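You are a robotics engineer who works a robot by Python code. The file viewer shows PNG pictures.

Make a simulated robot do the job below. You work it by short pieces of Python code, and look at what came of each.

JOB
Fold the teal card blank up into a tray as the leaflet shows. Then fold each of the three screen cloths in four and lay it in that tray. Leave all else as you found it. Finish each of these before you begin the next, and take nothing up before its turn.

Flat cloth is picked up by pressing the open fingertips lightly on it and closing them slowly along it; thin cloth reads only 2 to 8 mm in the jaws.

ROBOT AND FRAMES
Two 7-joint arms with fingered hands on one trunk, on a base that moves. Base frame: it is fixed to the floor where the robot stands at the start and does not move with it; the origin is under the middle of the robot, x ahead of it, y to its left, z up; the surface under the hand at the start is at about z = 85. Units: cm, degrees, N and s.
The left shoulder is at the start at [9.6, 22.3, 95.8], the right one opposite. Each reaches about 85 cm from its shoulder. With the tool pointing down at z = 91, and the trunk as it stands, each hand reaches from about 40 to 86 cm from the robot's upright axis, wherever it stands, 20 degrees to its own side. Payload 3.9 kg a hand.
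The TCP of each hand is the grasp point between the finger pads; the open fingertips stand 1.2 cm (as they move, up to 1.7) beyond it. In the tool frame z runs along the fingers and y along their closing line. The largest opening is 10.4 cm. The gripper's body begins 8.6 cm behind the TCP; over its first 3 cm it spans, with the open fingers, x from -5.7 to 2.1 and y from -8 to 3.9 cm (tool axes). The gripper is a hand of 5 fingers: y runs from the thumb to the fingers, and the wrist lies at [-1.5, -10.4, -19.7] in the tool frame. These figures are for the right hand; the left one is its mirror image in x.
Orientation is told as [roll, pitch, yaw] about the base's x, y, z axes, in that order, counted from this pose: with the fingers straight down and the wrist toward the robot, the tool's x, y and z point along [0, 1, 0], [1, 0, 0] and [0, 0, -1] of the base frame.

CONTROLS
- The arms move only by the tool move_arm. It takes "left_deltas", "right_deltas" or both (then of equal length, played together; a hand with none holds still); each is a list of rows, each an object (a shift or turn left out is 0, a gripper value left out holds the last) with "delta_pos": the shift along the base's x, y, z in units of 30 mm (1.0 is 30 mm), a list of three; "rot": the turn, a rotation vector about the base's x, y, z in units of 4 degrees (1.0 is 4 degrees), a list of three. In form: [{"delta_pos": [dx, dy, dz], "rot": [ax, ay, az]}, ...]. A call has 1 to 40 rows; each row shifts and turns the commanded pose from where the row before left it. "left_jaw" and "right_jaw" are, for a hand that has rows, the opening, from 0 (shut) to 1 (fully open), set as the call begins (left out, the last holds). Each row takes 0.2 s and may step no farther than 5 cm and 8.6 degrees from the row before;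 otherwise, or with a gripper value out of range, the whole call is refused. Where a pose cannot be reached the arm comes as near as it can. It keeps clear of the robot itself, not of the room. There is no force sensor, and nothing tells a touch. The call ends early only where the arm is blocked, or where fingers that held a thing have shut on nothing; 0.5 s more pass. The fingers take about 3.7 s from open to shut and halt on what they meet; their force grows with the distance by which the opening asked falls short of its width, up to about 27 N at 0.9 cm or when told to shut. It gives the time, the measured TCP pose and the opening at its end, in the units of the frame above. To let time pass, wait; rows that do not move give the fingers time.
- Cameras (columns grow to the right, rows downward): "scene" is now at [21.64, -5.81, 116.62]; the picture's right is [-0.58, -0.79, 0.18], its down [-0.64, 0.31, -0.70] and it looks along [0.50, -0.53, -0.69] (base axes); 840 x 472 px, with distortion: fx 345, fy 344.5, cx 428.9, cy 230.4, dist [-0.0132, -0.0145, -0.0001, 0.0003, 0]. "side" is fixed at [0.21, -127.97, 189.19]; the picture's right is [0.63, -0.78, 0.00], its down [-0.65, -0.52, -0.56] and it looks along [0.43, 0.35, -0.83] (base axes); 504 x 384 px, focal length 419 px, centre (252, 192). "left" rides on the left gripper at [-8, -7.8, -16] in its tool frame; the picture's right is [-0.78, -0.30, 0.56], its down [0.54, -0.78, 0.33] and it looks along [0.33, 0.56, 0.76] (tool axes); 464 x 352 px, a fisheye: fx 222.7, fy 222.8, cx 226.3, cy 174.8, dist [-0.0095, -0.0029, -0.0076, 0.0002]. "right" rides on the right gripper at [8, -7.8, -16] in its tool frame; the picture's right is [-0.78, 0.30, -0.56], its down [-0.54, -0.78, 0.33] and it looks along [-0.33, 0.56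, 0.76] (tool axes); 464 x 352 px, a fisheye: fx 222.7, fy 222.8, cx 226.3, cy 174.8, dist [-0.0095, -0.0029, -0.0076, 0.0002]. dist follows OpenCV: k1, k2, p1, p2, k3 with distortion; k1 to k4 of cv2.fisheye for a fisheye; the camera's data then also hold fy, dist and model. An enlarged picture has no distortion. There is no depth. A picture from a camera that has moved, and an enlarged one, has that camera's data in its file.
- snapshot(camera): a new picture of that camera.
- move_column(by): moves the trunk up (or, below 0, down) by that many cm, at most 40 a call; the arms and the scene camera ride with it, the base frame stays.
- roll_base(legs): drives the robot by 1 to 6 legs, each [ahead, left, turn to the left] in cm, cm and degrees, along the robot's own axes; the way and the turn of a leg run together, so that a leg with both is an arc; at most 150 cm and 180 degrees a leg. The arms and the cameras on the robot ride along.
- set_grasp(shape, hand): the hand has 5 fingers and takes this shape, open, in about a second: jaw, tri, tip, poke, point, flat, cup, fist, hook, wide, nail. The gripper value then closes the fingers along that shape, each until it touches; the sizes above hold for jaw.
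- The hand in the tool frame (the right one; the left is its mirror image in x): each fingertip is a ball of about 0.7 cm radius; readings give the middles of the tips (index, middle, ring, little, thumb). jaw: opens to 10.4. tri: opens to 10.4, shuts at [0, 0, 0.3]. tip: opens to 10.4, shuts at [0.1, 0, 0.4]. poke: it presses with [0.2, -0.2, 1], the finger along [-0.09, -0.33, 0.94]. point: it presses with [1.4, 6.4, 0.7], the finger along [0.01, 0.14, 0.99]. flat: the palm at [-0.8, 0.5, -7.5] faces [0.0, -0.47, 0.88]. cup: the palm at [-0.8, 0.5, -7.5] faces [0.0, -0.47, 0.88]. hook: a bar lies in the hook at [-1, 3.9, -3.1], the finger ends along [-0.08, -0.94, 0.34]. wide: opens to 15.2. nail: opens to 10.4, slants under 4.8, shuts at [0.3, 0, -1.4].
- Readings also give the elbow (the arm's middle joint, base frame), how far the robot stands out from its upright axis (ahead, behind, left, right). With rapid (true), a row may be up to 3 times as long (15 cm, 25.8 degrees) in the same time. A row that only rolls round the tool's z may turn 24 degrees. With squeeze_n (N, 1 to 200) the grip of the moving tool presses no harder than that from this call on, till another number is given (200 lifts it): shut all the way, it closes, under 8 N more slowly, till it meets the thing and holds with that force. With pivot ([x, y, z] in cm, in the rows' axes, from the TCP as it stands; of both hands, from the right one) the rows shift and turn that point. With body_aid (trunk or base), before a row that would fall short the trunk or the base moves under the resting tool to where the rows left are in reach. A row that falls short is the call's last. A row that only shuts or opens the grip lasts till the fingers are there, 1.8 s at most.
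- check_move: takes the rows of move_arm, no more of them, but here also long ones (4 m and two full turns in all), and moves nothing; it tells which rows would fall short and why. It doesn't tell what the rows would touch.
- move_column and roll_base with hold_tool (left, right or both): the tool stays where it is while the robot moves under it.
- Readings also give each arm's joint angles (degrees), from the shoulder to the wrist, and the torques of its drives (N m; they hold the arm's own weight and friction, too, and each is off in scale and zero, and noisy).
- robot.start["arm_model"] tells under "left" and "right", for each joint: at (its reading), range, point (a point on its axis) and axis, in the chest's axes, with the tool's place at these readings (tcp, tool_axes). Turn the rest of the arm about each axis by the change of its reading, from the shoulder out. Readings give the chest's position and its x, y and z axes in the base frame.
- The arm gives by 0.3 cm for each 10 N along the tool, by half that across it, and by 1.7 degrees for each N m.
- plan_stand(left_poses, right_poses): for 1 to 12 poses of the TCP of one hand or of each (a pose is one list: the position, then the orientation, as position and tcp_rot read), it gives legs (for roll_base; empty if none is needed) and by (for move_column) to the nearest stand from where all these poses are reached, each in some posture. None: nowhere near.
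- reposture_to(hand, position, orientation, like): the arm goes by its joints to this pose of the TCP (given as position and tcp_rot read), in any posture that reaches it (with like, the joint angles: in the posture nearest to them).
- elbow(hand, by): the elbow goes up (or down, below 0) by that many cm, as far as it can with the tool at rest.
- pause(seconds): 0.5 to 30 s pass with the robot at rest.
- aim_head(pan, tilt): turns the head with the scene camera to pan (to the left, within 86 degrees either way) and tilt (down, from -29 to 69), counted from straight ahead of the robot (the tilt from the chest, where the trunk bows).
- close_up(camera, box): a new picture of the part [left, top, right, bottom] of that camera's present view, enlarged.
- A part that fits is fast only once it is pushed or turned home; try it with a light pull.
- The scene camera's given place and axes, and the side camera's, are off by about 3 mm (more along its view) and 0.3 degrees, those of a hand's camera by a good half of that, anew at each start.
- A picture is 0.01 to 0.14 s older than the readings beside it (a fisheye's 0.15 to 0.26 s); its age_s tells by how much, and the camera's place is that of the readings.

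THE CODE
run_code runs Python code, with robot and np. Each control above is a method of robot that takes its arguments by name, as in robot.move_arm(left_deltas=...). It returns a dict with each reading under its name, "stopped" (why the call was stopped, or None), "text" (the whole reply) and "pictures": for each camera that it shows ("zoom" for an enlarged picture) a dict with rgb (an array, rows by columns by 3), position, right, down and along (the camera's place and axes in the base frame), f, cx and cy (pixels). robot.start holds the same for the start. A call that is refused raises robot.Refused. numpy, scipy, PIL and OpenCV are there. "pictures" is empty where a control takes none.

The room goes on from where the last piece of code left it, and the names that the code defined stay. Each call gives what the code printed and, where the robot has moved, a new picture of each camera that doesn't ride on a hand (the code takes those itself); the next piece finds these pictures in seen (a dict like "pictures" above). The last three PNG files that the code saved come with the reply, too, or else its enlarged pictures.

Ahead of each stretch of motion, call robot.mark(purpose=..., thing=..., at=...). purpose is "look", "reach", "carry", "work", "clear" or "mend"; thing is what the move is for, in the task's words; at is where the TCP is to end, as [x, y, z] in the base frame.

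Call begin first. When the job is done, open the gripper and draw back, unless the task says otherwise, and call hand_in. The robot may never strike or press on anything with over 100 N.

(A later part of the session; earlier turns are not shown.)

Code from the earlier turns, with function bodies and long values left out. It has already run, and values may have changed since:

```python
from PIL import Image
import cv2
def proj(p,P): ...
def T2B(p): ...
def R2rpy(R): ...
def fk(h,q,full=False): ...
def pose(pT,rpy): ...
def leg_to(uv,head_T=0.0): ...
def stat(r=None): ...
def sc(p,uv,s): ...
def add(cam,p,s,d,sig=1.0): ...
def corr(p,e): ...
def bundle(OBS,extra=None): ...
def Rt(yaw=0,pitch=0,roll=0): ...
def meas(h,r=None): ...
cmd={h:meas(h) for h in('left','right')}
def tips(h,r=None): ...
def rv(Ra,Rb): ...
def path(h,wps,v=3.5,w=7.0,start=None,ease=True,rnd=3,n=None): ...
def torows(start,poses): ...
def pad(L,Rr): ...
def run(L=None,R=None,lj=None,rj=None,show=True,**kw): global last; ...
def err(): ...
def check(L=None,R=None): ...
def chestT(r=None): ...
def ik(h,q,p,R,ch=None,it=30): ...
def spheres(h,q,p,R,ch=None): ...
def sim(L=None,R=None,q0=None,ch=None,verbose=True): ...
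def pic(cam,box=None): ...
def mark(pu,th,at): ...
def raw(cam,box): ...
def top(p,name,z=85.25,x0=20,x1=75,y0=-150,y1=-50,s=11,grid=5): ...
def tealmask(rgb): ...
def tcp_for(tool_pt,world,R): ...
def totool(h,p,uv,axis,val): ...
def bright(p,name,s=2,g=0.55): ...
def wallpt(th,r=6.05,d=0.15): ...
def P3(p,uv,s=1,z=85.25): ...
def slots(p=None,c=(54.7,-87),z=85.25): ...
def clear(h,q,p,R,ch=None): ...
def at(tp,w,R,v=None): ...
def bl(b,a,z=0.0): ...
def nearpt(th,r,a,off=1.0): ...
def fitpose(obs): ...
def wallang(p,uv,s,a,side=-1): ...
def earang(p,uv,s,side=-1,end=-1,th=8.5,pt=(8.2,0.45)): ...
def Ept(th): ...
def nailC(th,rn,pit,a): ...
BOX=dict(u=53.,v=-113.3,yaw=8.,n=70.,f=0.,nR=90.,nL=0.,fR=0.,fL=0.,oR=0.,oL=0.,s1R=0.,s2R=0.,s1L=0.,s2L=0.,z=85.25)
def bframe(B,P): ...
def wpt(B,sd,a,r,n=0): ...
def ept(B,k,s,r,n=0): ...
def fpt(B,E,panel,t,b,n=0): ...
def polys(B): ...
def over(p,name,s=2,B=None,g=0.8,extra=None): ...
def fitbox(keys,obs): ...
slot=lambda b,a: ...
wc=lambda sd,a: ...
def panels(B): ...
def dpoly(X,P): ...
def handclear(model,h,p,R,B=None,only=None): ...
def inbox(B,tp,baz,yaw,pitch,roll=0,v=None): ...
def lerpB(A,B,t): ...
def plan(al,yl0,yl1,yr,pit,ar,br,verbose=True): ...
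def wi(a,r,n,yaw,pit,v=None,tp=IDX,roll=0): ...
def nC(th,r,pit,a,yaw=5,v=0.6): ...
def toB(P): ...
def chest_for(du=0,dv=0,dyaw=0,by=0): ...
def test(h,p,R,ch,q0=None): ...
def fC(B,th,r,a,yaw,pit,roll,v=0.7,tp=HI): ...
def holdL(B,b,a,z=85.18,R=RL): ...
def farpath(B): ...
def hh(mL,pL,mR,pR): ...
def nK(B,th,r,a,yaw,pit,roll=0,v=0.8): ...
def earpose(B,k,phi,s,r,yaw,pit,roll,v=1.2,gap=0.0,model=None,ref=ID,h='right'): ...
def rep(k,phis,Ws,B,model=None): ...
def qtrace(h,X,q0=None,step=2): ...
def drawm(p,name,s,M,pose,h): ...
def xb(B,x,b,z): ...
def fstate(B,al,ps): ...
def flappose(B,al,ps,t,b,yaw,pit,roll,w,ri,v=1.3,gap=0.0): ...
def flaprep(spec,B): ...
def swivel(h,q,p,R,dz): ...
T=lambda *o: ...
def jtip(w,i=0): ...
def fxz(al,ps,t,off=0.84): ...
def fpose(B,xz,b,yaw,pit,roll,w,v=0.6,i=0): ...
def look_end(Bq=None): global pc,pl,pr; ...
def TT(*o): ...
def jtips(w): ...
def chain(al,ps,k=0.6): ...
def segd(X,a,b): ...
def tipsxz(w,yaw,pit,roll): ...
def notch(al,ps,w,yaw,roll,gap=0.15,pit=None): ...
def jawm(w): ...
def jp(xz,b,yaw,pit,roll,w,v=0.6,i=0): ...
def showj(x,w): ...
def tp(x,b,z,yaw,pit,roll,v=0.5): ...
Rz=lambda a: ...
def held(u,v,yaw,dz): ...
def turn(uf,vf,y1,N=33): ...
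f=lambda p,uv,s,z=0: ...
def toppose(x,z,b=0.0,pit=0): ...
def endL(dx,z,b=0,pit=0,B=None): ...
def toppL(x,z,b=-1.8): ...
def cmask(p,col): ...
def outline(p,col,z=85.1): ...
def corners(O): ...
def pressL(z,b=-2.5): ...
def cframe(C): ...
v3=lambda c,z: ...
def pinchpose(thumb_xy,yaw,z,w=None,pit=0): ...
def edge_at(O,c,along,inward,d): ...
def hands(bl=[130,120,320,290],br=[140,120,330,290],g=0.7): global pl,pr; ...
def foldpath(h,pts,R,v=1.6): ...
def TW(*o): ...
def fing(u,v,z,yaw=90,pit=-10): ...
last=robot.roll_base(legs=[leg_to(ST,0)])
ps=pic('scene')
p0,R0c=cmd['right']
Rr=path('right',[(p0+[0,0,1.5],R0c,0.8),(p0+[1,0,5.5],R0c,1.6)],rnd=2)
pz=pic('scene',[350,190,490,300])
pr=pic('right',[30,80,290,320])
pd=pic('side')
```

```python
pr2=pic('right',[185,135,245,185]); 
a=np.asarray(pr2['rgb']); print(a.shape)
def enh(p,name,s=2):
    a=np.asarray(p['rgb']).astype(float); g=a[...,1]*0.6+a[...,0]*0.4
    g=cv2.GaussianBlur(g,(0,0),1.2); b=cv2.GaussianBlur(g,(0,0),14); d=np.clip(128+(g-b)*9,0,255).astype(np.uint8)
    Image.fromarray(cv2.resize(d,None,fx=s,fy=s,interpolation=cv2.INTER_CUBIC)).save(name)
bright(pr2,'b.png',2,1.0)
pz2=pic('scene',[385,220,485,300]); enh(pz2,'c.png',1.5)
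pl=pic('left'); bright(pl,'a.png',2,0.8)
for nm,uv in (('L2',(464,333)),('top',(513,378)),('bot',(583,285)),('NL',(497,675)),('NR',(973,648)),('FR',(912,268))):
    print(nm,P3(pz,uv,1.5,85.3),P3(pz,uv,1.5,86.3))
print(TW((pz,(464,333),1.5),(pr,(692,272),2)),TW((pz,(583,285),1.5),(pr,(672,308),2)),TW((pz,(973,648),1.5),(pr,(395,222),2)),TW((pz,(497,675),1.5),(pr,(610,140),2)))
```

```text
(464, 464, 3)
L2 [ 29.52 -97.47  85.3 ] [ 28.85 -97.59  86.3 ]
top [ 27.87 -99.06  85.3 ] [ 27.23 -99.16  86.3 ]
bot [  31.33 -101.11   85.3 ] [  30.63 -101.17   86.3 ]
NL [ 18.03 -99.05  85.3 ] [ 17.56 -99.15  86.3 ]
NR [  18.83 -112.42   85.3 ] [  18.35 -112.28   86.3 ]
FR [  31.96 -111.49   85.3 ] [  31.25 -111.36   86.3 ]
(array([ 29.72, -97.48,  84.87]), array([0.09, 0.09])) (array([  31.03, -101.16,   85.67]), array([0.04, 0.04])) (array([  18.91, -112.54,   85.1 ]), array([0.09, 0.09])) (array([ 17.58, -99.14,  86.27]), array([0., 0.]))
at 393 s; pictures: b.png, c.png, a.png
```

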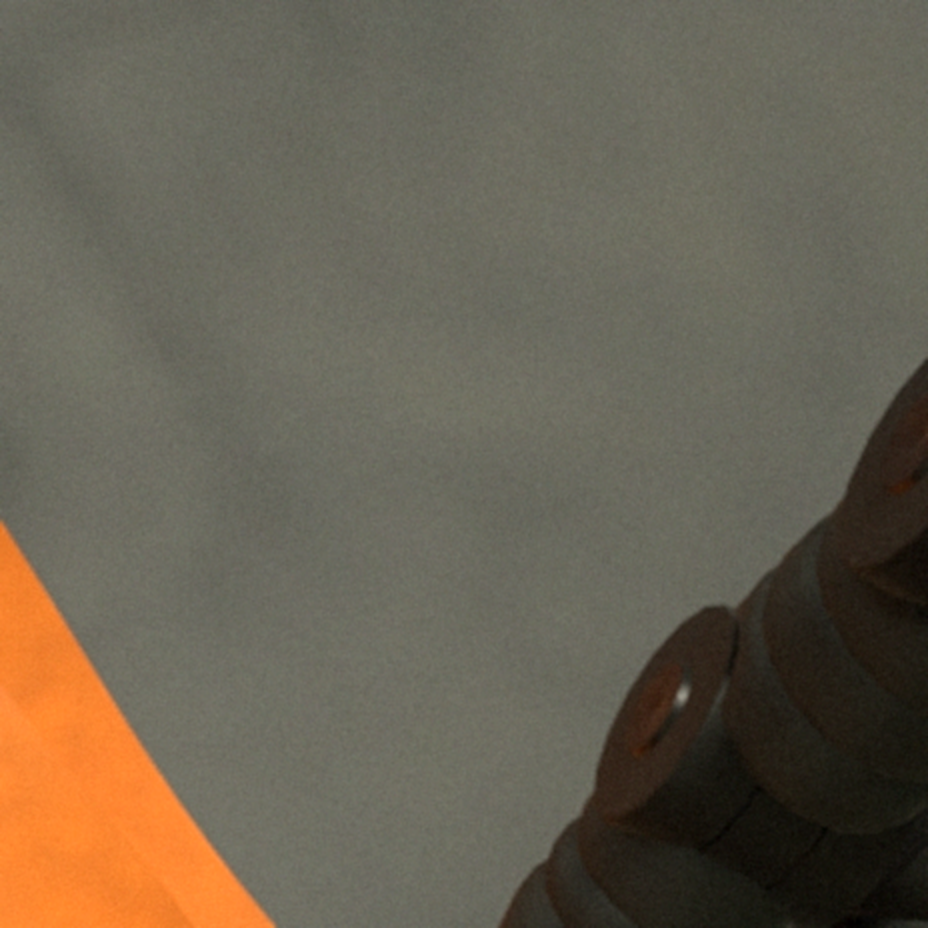

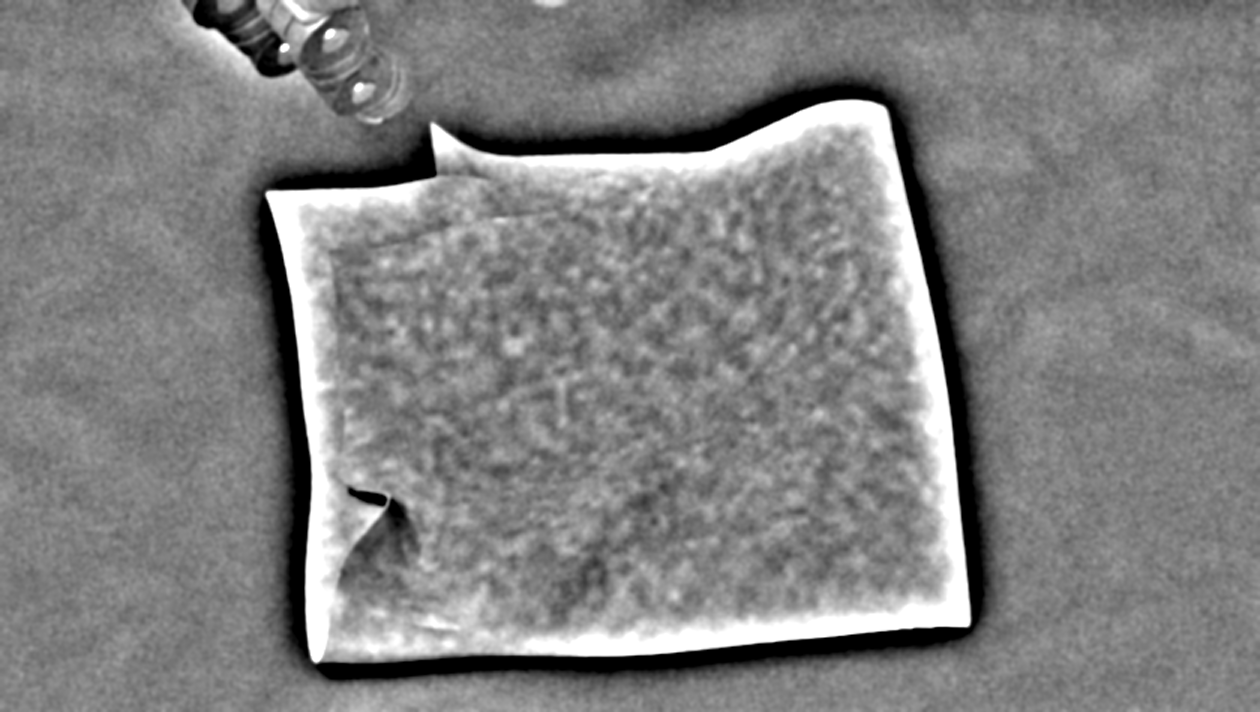

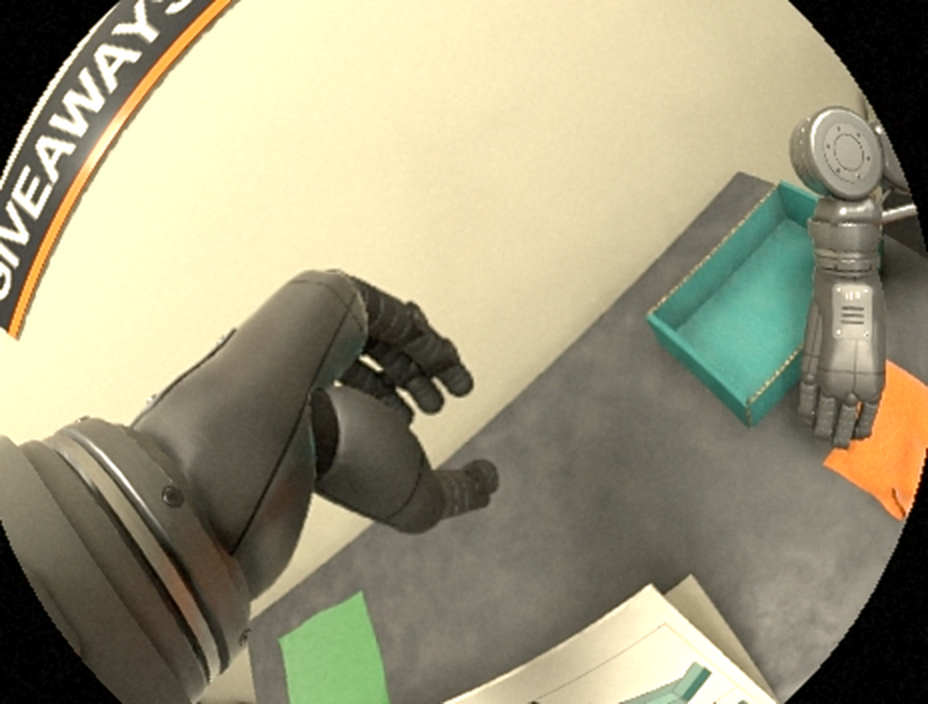

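```python
WP=4.2
pp=pinchpose((20.2,-106.0),5,86.15,w=WP,pit=0.7); print(pp[0])
Rr=path('right',[(pp[0]+[0.5,0,4.5],pp[1]),(pp[0]+[0,0,1.2],pp[1],1.8),(pp[0],pp[1],0.5)],w=8.2)
sim(R=Rr); check(R=Rr)
print(last['text'])
print(BOX)
for w in (1,4.2,6):
    for u in (43.5,44.5,45.5):
        print(w,u,handclear(jawm(w),'right',np.array([u,-103.2,86.5]),Rt(-3,0.7)))
```

```text
[  23.06 -105.75   86.15]
21 rows {'right -ikerr': (-0.0, 20, ''), 'right elbowbend': (68.0, 0, ''), 'right limit': (15.6, 15, 6), 'right leaflet': (17.4, 20, 'cam'), 'right wall': (27.1, 0, 'wrist'), 'right table': (4.7, 20, 'upper'), 'arms': (26.4, 14, ('cam', 'cam'))}
   right end q [ 31  17 -59 117   4 -95  57] elbow [   2.24 -134.66   95.19]
every row is in reach
right fingertips at the last pose, as now bent (base frame): [[14.4, -128.7, 85.8], [14.0, -130.4, 85.8], [13.4, -132.0, 86.2], [13.1, -133.5, 87.4], [9.9, -127.9, 85.9]]
time: 393.2
left_position: [34.8, -108.3, 119.84]
left_tcp_rot: [-0.1, -15.0, -38.1]
left_width: 3.04
left_shape: jaw
left_fingertips: [[-0.64, 2.24, 0.37], [1.11, 2.26, 0.36], [2.76, 2.3, 0.01], [4.21, 2.54, -1.21], [-0.03, -2.33, 0.24]]
left_joint angles: [92.3, 63.2, -65.0, 109.1, 72.5, -69.8, 32.0]
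left_joint torques: [15.66, 0.13, 9.54, 0.32, -0.36, 1.1, 0.06]
left_elbow: [12.9, -72.5, 123.5]
right_position: [19.89, -127.89, 91.58]
right_tcp_rot: [0.2, -0.8, 100.0]
right_width: 3.04
right_shape: jaw
right_fingertips: [[0.65, 2.23, 0.43], [-1.1, 2.26, 0.31], [-2.86, 2.33, -0.01], [-4.29, 2.54, -1.09], [-0.05, -2.36, 0.3]]
right_joint angles: [61.1, 8.6, -56.2, 65.5, 88.0, -91.5, -74.7]
right_joint torques: [17.31, -1.59, 4.71, 3.38, 0.79, 0.16, 0.03]
right_elbow: [-5.4, -147.7, 107.0]
right joints allow a turn about the tool's z of: [150.0, -100.0]
trunk travel left (down, up): [-33.6, 5.6]
robot x, y, heading: [-23.33, -112.47, -23.2]
stands out: [59.0, 34.0, 58.0, 33.0]
chest position: [-25.48, -111.16, 122.15]
chest axes: [[0.9199, -0.3918, -0.0141], [0.3919, 0.92, -0.0015], [0.0136, -0.0041, 0.9999]]
head pan, tilt: [0.0, 54.0]
{'u': 46.83601394088541, 'v': -109.63624654932663, 'yaw': -3.232426881874709, 'n': 90, 'f': 90, 'nR': 90, 'nL': 90, 'fR': 90, 'fL': 90, 'oR': 90, 'oL': 90, 's1R': 90, 's2R': 90, 's1L': 90, 's2L': 90, 'z': 85.25}
1 43.5 {'base': (0.16, 'th'), 'n': (-0.65, 'th')}
1 44.5 {'base': (0.16, 'th'), 'n': (0.34, 'th')}
1 45.5 {'base': (0.16, 'th'), 'n': (1.34, 'th')}
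4.2 43.5 {'base': (0.14, 'th'), 'n': (-0.83, 'th')}
4.2 44.5 {'base': (0.14, 'th'), 'n': (0.16, 'th')}
4.2 45.5 {'base': (0.14, 'th'), 'n': (1.15, 'th')}
6 43.5 {'base': (0.13, 'th'), 'n': (-0.93, 'th')}
6 44.5 {'base': (0.13, 'th'), 'n': (0.05, 'th')}
6 45.5 {'base': (0.13, 'th'), 'n': (1.05, 'th')}
at 393 s; pictures: scene, side
```

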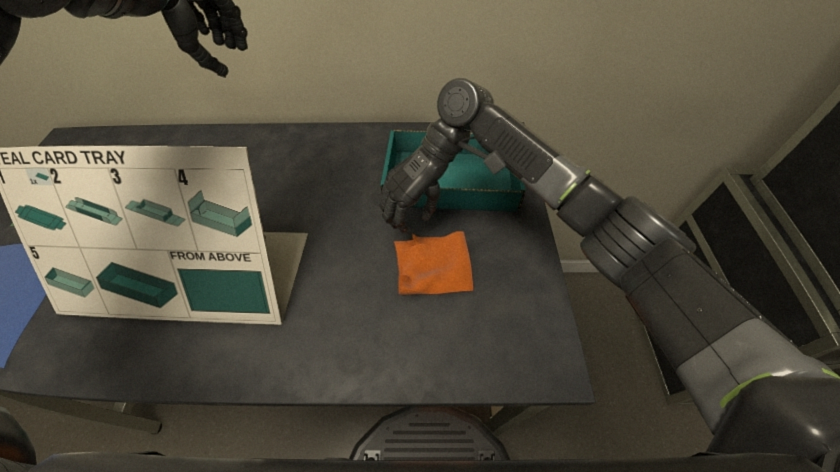

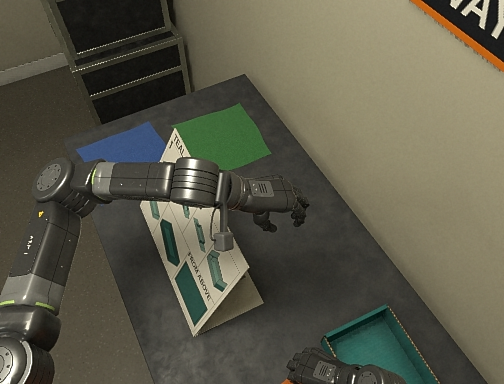

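```python
mark('reach','orange screen cloth',pp[0])
run(R=Rr,rj=WP/10.4)
print(tips('right'))
pr=pic('right',[110,90,350,330]); bright(pr,'b.png',2,0.9)
pz=pic('scene',[350,190,520,320]); bright(pz,'c.png',1.3,0.9)
```

```text
t 397.6 chest [ -18.48 -104.4   122.16]
  left [ 35.93 -78.15 119.87] err [-0.03  0.04  0.02] [-0.03 -0.1  -0.  ] w 3.04 elb [  1.85 -53.88 123.51] q [ 92  63 -65 109  72 -70  32] tq [15.42  0.22  9.09  0.85]
  right [  22.98 -105.73   86.29] err [-0.09  0.02  0.14] [ 0.09  0.11 -0.04] w 4.17 elb [   2.06 -134.54   94.9 ] q [ 30  16 -59 117   3 -96  57] tq [ 9.32 -0.45  3.24  4.37]
[[  25.7  -104.93   85.91]
 [  25.9  -106.6    85.91]
 [  26.05 -108.27   86.29]
 [  26.29 -109.72   87.57]
 [  20.06 -105.93   85.97]]
at 398 s; pictures: scene, side, b.png, c.png
```

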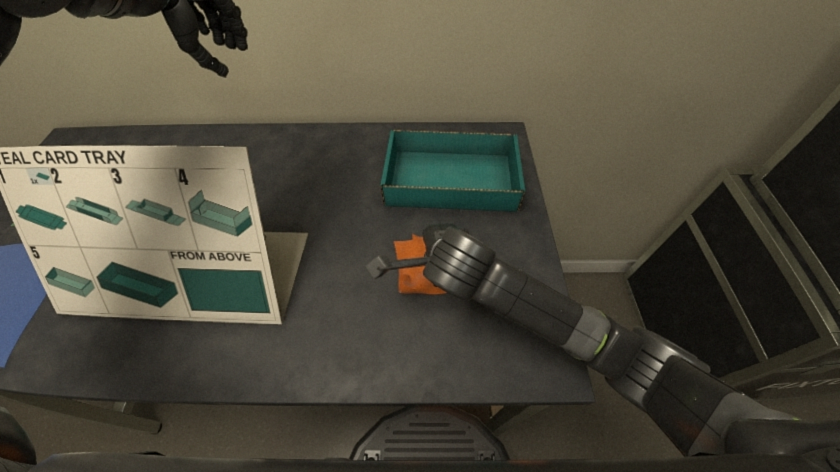

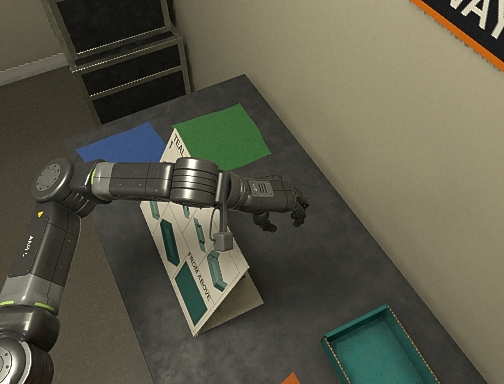

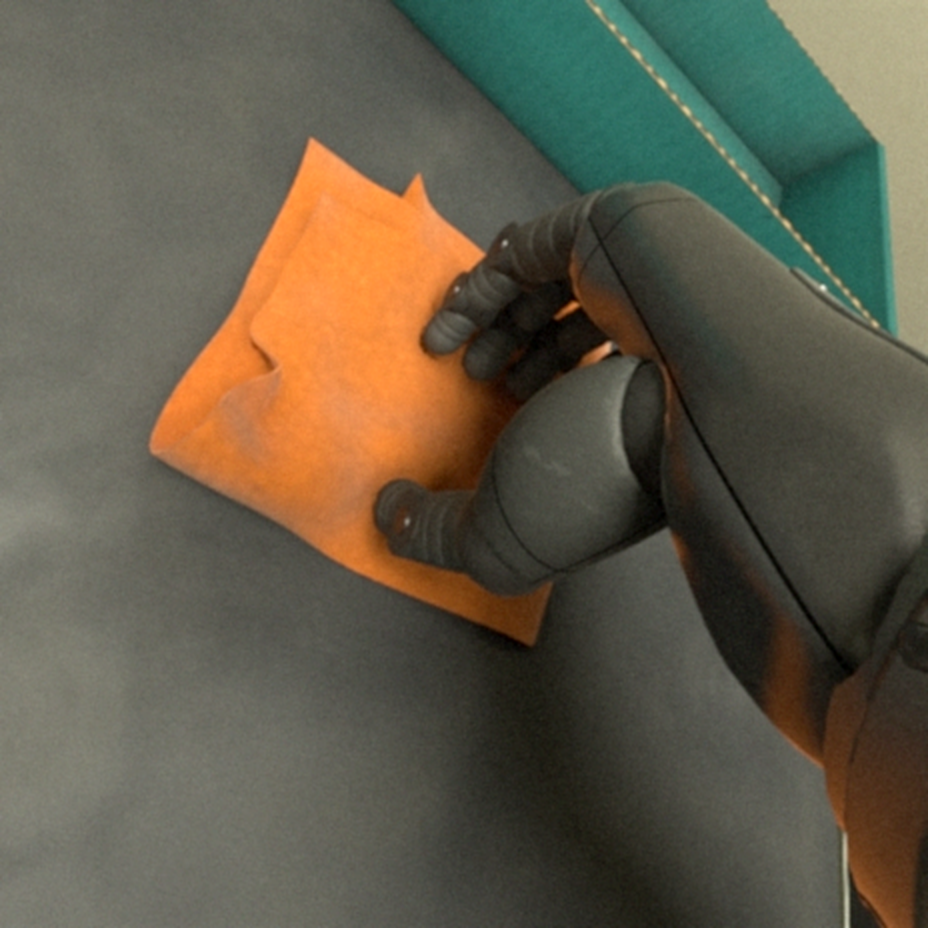

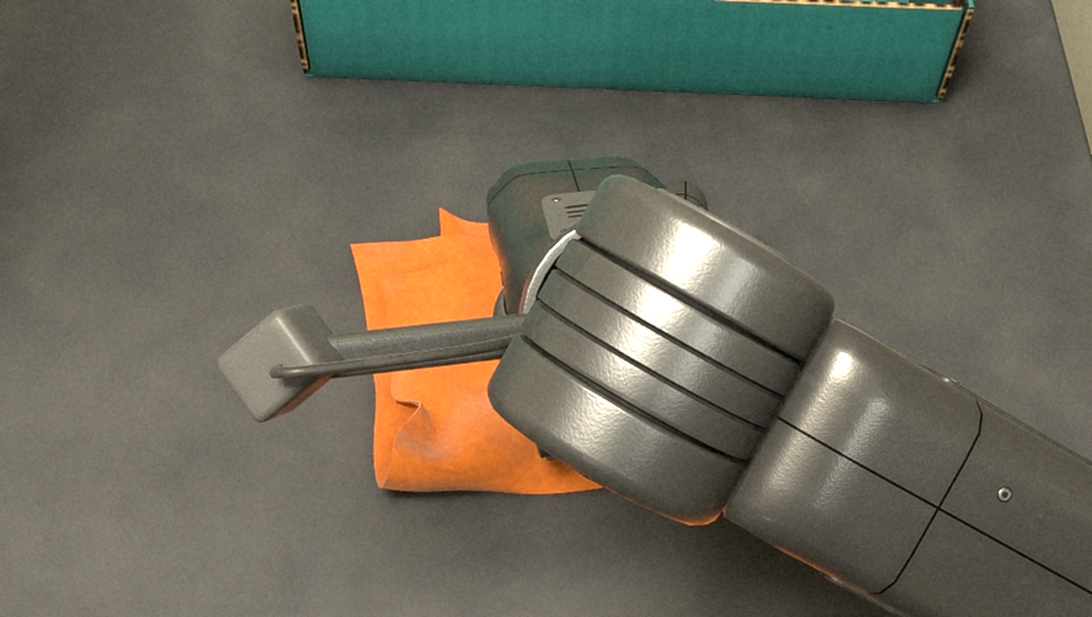

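```python
run(R=[cmd['right']]*10,rj=0,squeeze_n=7)
print(tips('right'))
pr=pic('right',[110,90,350,330]); bright(pr,'b.png',2,0.9)
pz=pic('scene',[350,190,520,320]); bright(pz,'c.png',1.3,0.9)
```

```text
t 401.8 chest [ -18.51 -104.4   122.16]
  left [ 35.91 -78.15 119.87] err [-0.05  0.04  0.02] [-0.03 -0.1  -0.  ] w 3.04 elb [  1.85 -53.88 123.51] q [ 92  63 -65 109  72 -70  32] tq [15.75  0.31  9.22  0.43]
  right [  23.02 -105.74   86.4 ] err [-0.05  0.01  0.25] [ 0.1   0.01 -0.04] w 0.0 elb [   2.06 -134.54   94.9 ] q [ 30  16 -59 117   3 -96  57] tq [ 8.77 -0.41  2.49  3.7 ]
[[  23.33 -105.01   86.  ]
 [  23.29 -106.9    85.88]
 [  23.25 -108.55   86.31]
 [  23.44 -109.88   87.65]
 [  22.09 -105.97   85.95]]
at 402 s; pictures: scene, side, b.png, c.png
```

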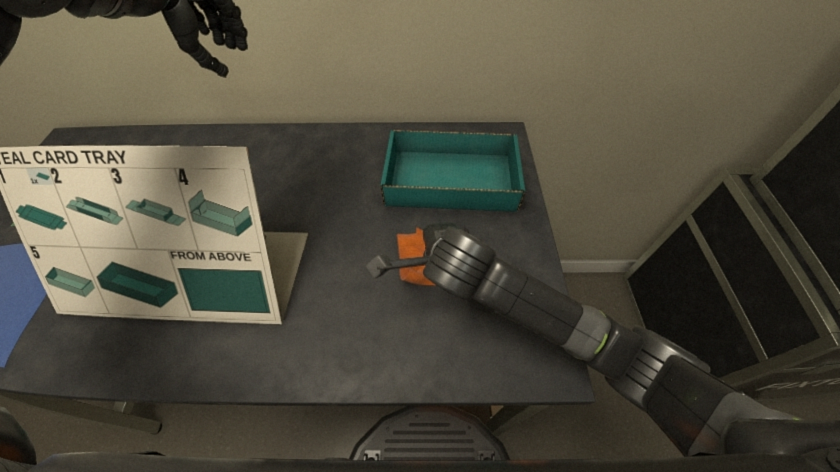

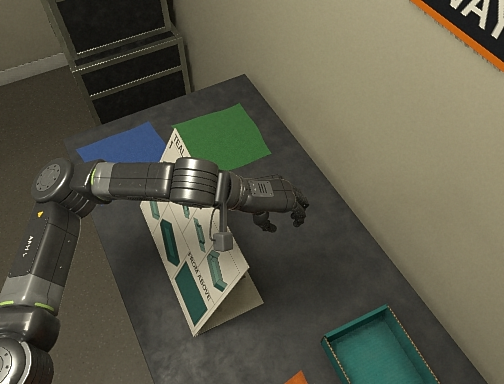

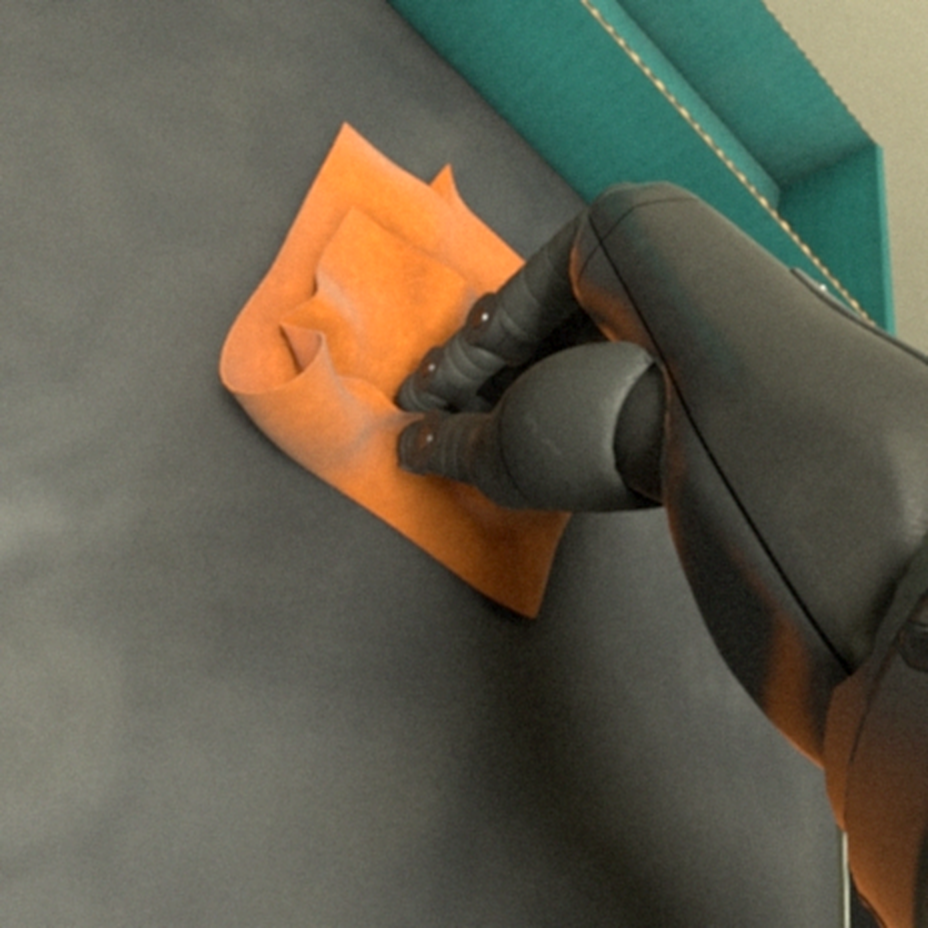

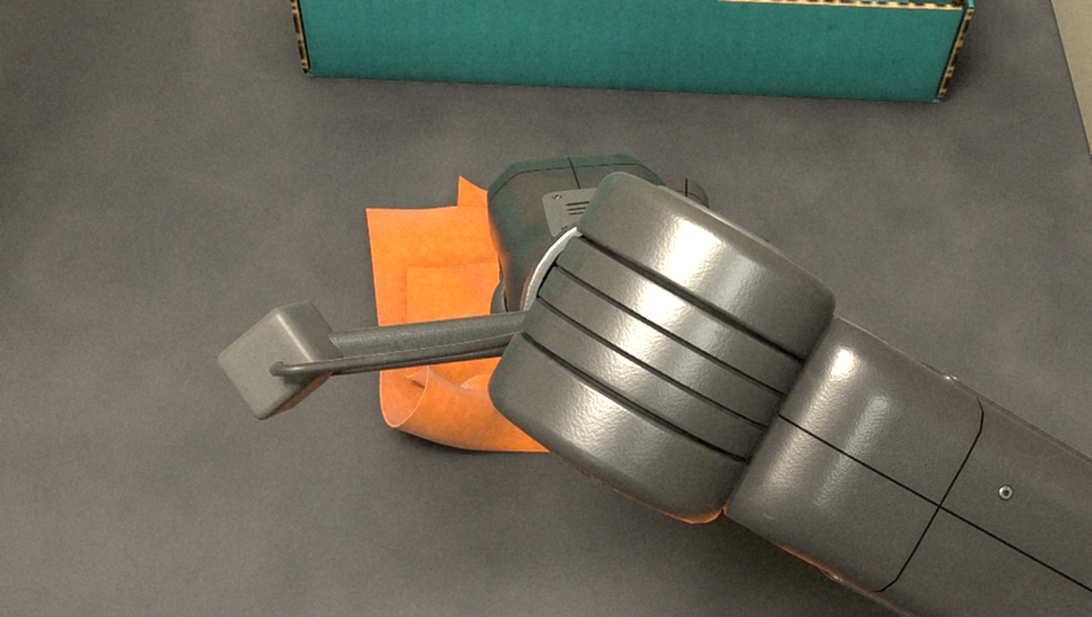

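```python
p0,Rc=cmd['right']
mark('mend','orange screen cloth',p0)
run(R=[(p0+[0,0,0.05],Rc)]*10,rj=5.4/10.4,squeeze_n=12)
print(tips('right'))
pr=pic('right',[110,90,350,330]); bright(pr,'b.png',2,0.9)
pz=pic('scene',[350,190,520,320]); bright(pz,'c.png',1.3,0.9)
```

```text
t 405.0 chest [ -18.47 -104.41  122.16]
  left [ 35.94 -78.15 119.86] err [-0.02  0.05  0.01] [-0.03 -0.1  -0.  ] w 3.04 elb [  1.85 -53.88 123.51] q [ 92  63 -65 109  72 -70  32] tq [15.91  0.33  9.19  0.83]
  right [  22.99 -105.75   86.23] err [-0.07 -0.01  0.03] [ 0.09  0.11 -0.04] w 5.49 elb [   1.97 -134.58   94.9 ] q [ 30  16 -59 117   3 -96  57] tq [10.14 -1.12  3.32  4.82]
[[  26.36 -104.84   85.79]
 [  26.58 -106.54   86.  ]
 [  26.74 -108.25   86.22]
 [  26.96 -109.68   87.45]
 [  19.48 -106.03   85.88]]
at 405 s; pictures: scene, side, b.png, c.png
```

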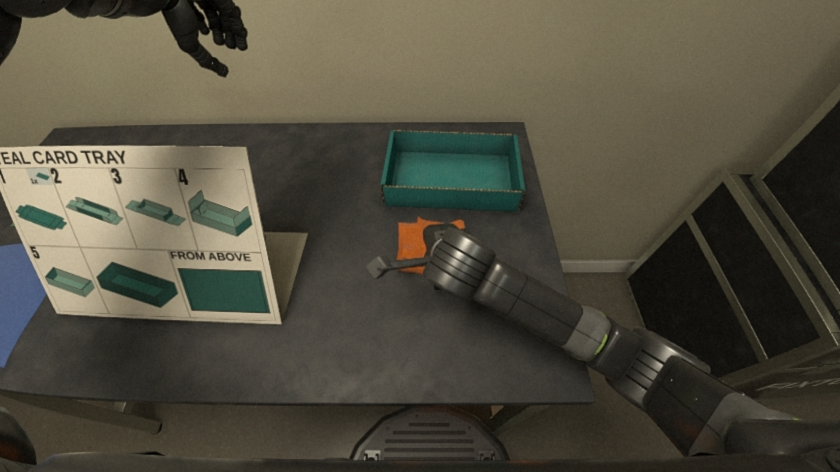

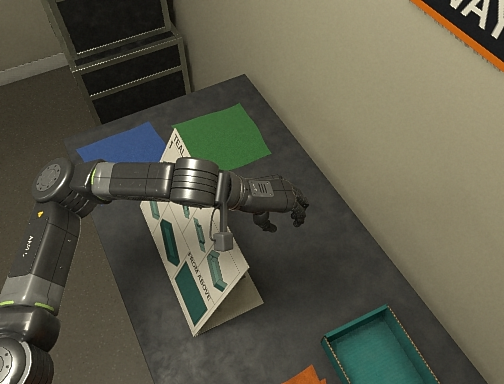

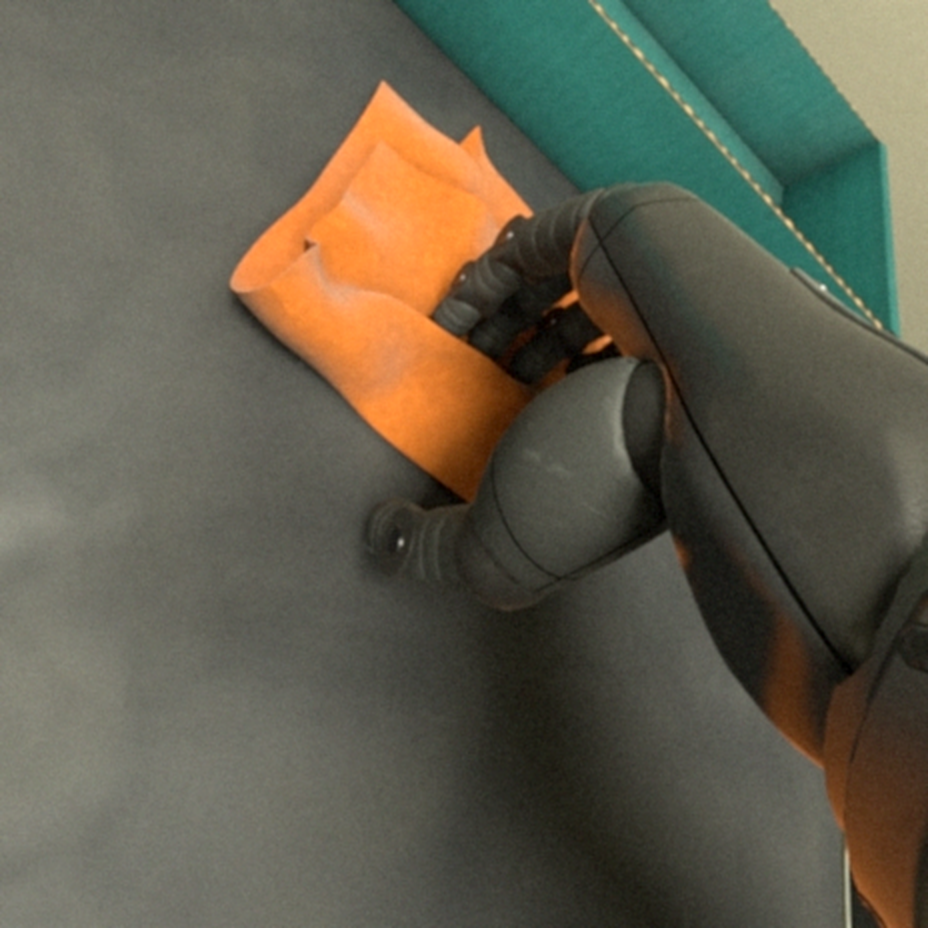

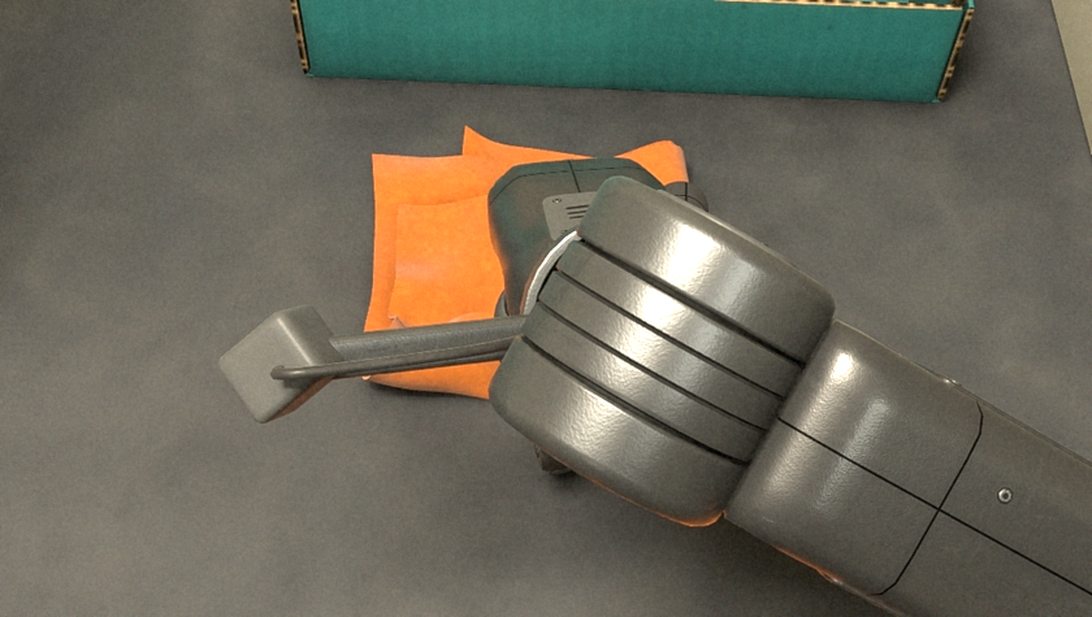

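```python
pr=pic('right',[160,100,270,220]); bright(pr,'b.png',2,1.1)
pl=pic('left',[395,180,463,280]); bright(pl,'a.png',2,1.1)
for nm,uv in (('L3',(372,154)),('top',(397,205)),('bot',(466,127)),('NL',(366,376)),('FR',(682,143))):
    print(nm,P3(pz,uv,1.3,85.2))
```

```text
L3 [ 34.33 -98.04  85.2 ]
top [ 31.58 -99.25  85.2 ]
bot [  35.82 -102.15   85.2 ]
NL [ 23.2  -98.36  85.2 ]
FR [  34.91 -111.72   85.2 ]
at 405 s; pictures: b.png, a.png
```

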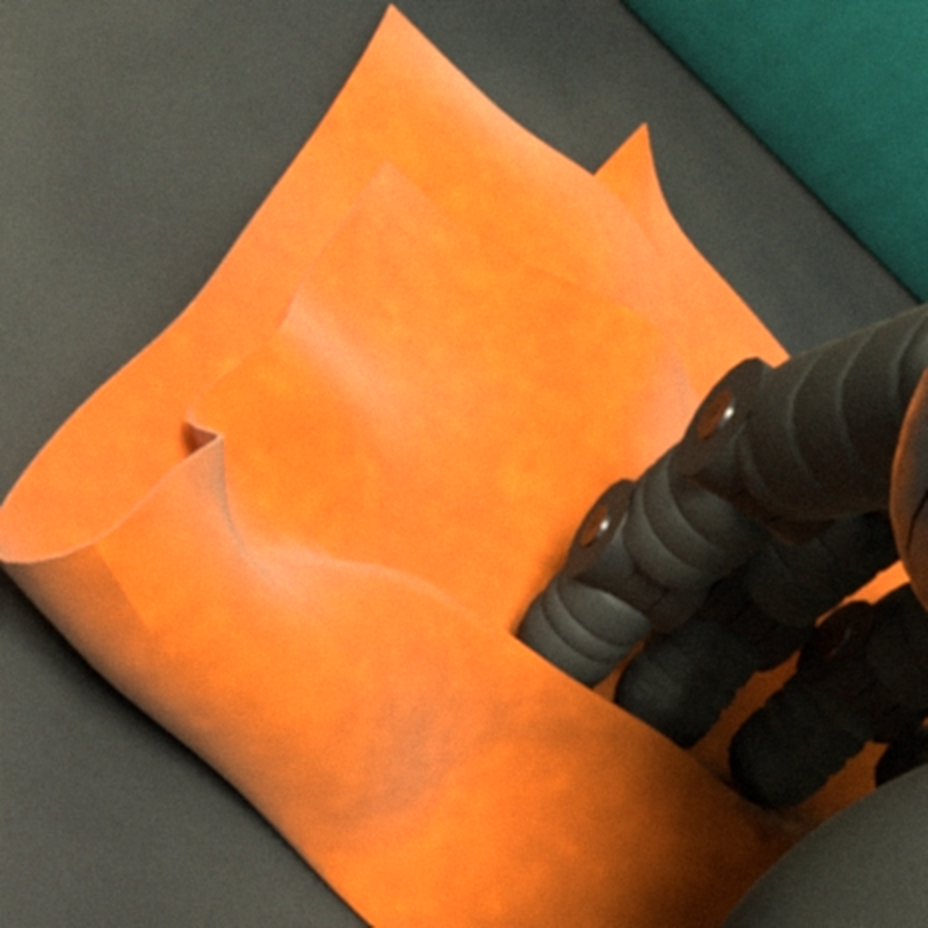

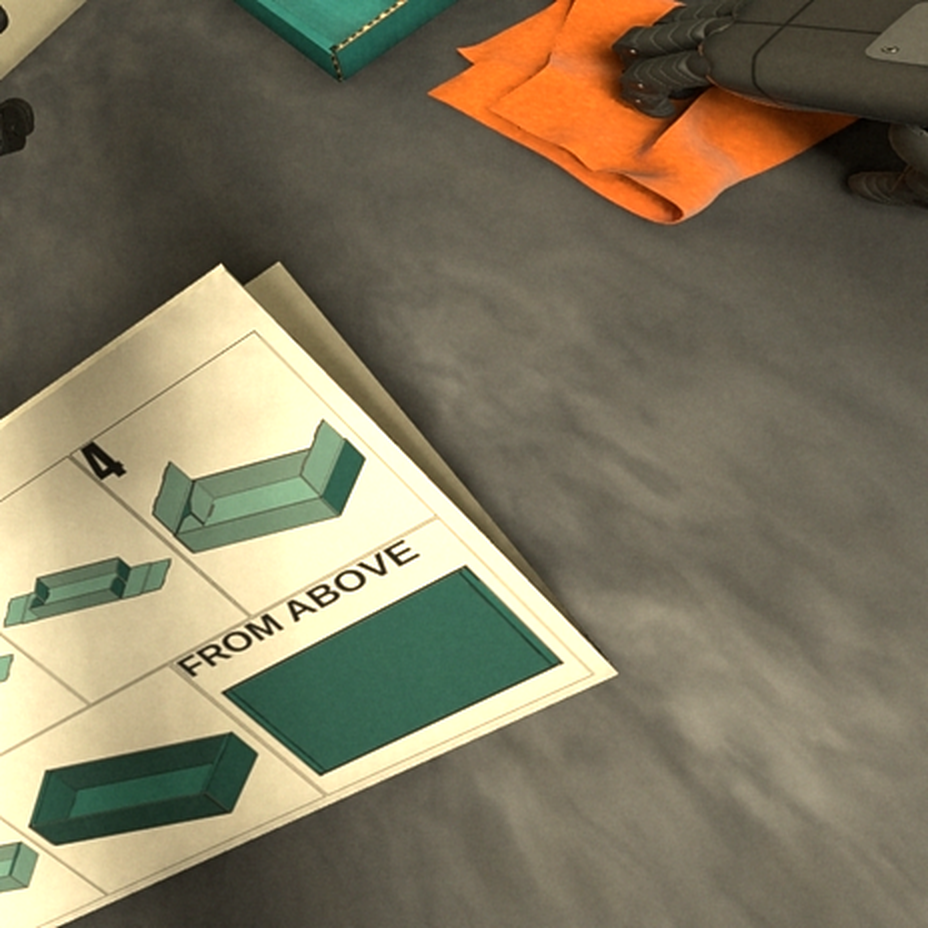

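```python
p0,Rc=cmd['right']
hov=np.array([26.0,-110.6,90.3])
Rr=path('right',[(p0+[0,0,1.5],Rc,0.9),(p0+[0.3,-0.3,4.2],Rc,2),(hov,Rt(90,2))],w=8.2,rnd=2)
sim(R=Rr)
mark('reach','orange screen cloth',hov)
run(R=Rr,rj=3.6/10.4)
pr=pic('right',[110,90,350,330]); bright(pr,'b.png',2,1.0)
pz=pic('scene',[370,180,510,300]); bright(pz,'c.png',1.5,1.0)
pl=pic('left',[395,170,463,250]); bright(pl,'a.png',2,1.1)
```

```text
15 rows {'right -ikerr': (-0.0, 14, ''), 'right elbowbend': (98.5, 14, ''), 'right limit': (15.2, 2, 6), 'right leaflet': (17.5, 0, 'cam'), 'right wall': (36.0, 14, 'wrist'), 'right table': (4.6, 0, 'upper'), 'arms': (26.7, 3, ('cam', 'cam'))}
   right end q [ 49  34 -54  99  82 -72 -41] elbow [   7.07 -143.49  104.37]
t 408.3 chest [ -18.4  -104.47  122.19]
  left [ 36.01 -78.16 119.83] err [ 0.05  0.03 -0.02] [0. 0. 0.] w 3.04 elb [  1.81 -53.79 123.5 ] q [ 92  63 -65 109  73 -70  32] tq [15.84  0.31  8.87  0.15]
  right [  25.98 -110.5    90.33] err [-0.02  0.1   0.03] [-0.    0.1   0.16] w 3.72 elb [   7.07 -143.5   104.  ] q [ 48  33 -54  99  82 -73 -41] tq [14.16  1.46  5.58  3.29]
at 408 s; pictures: scene, side, b.png, c.png, a.png
```

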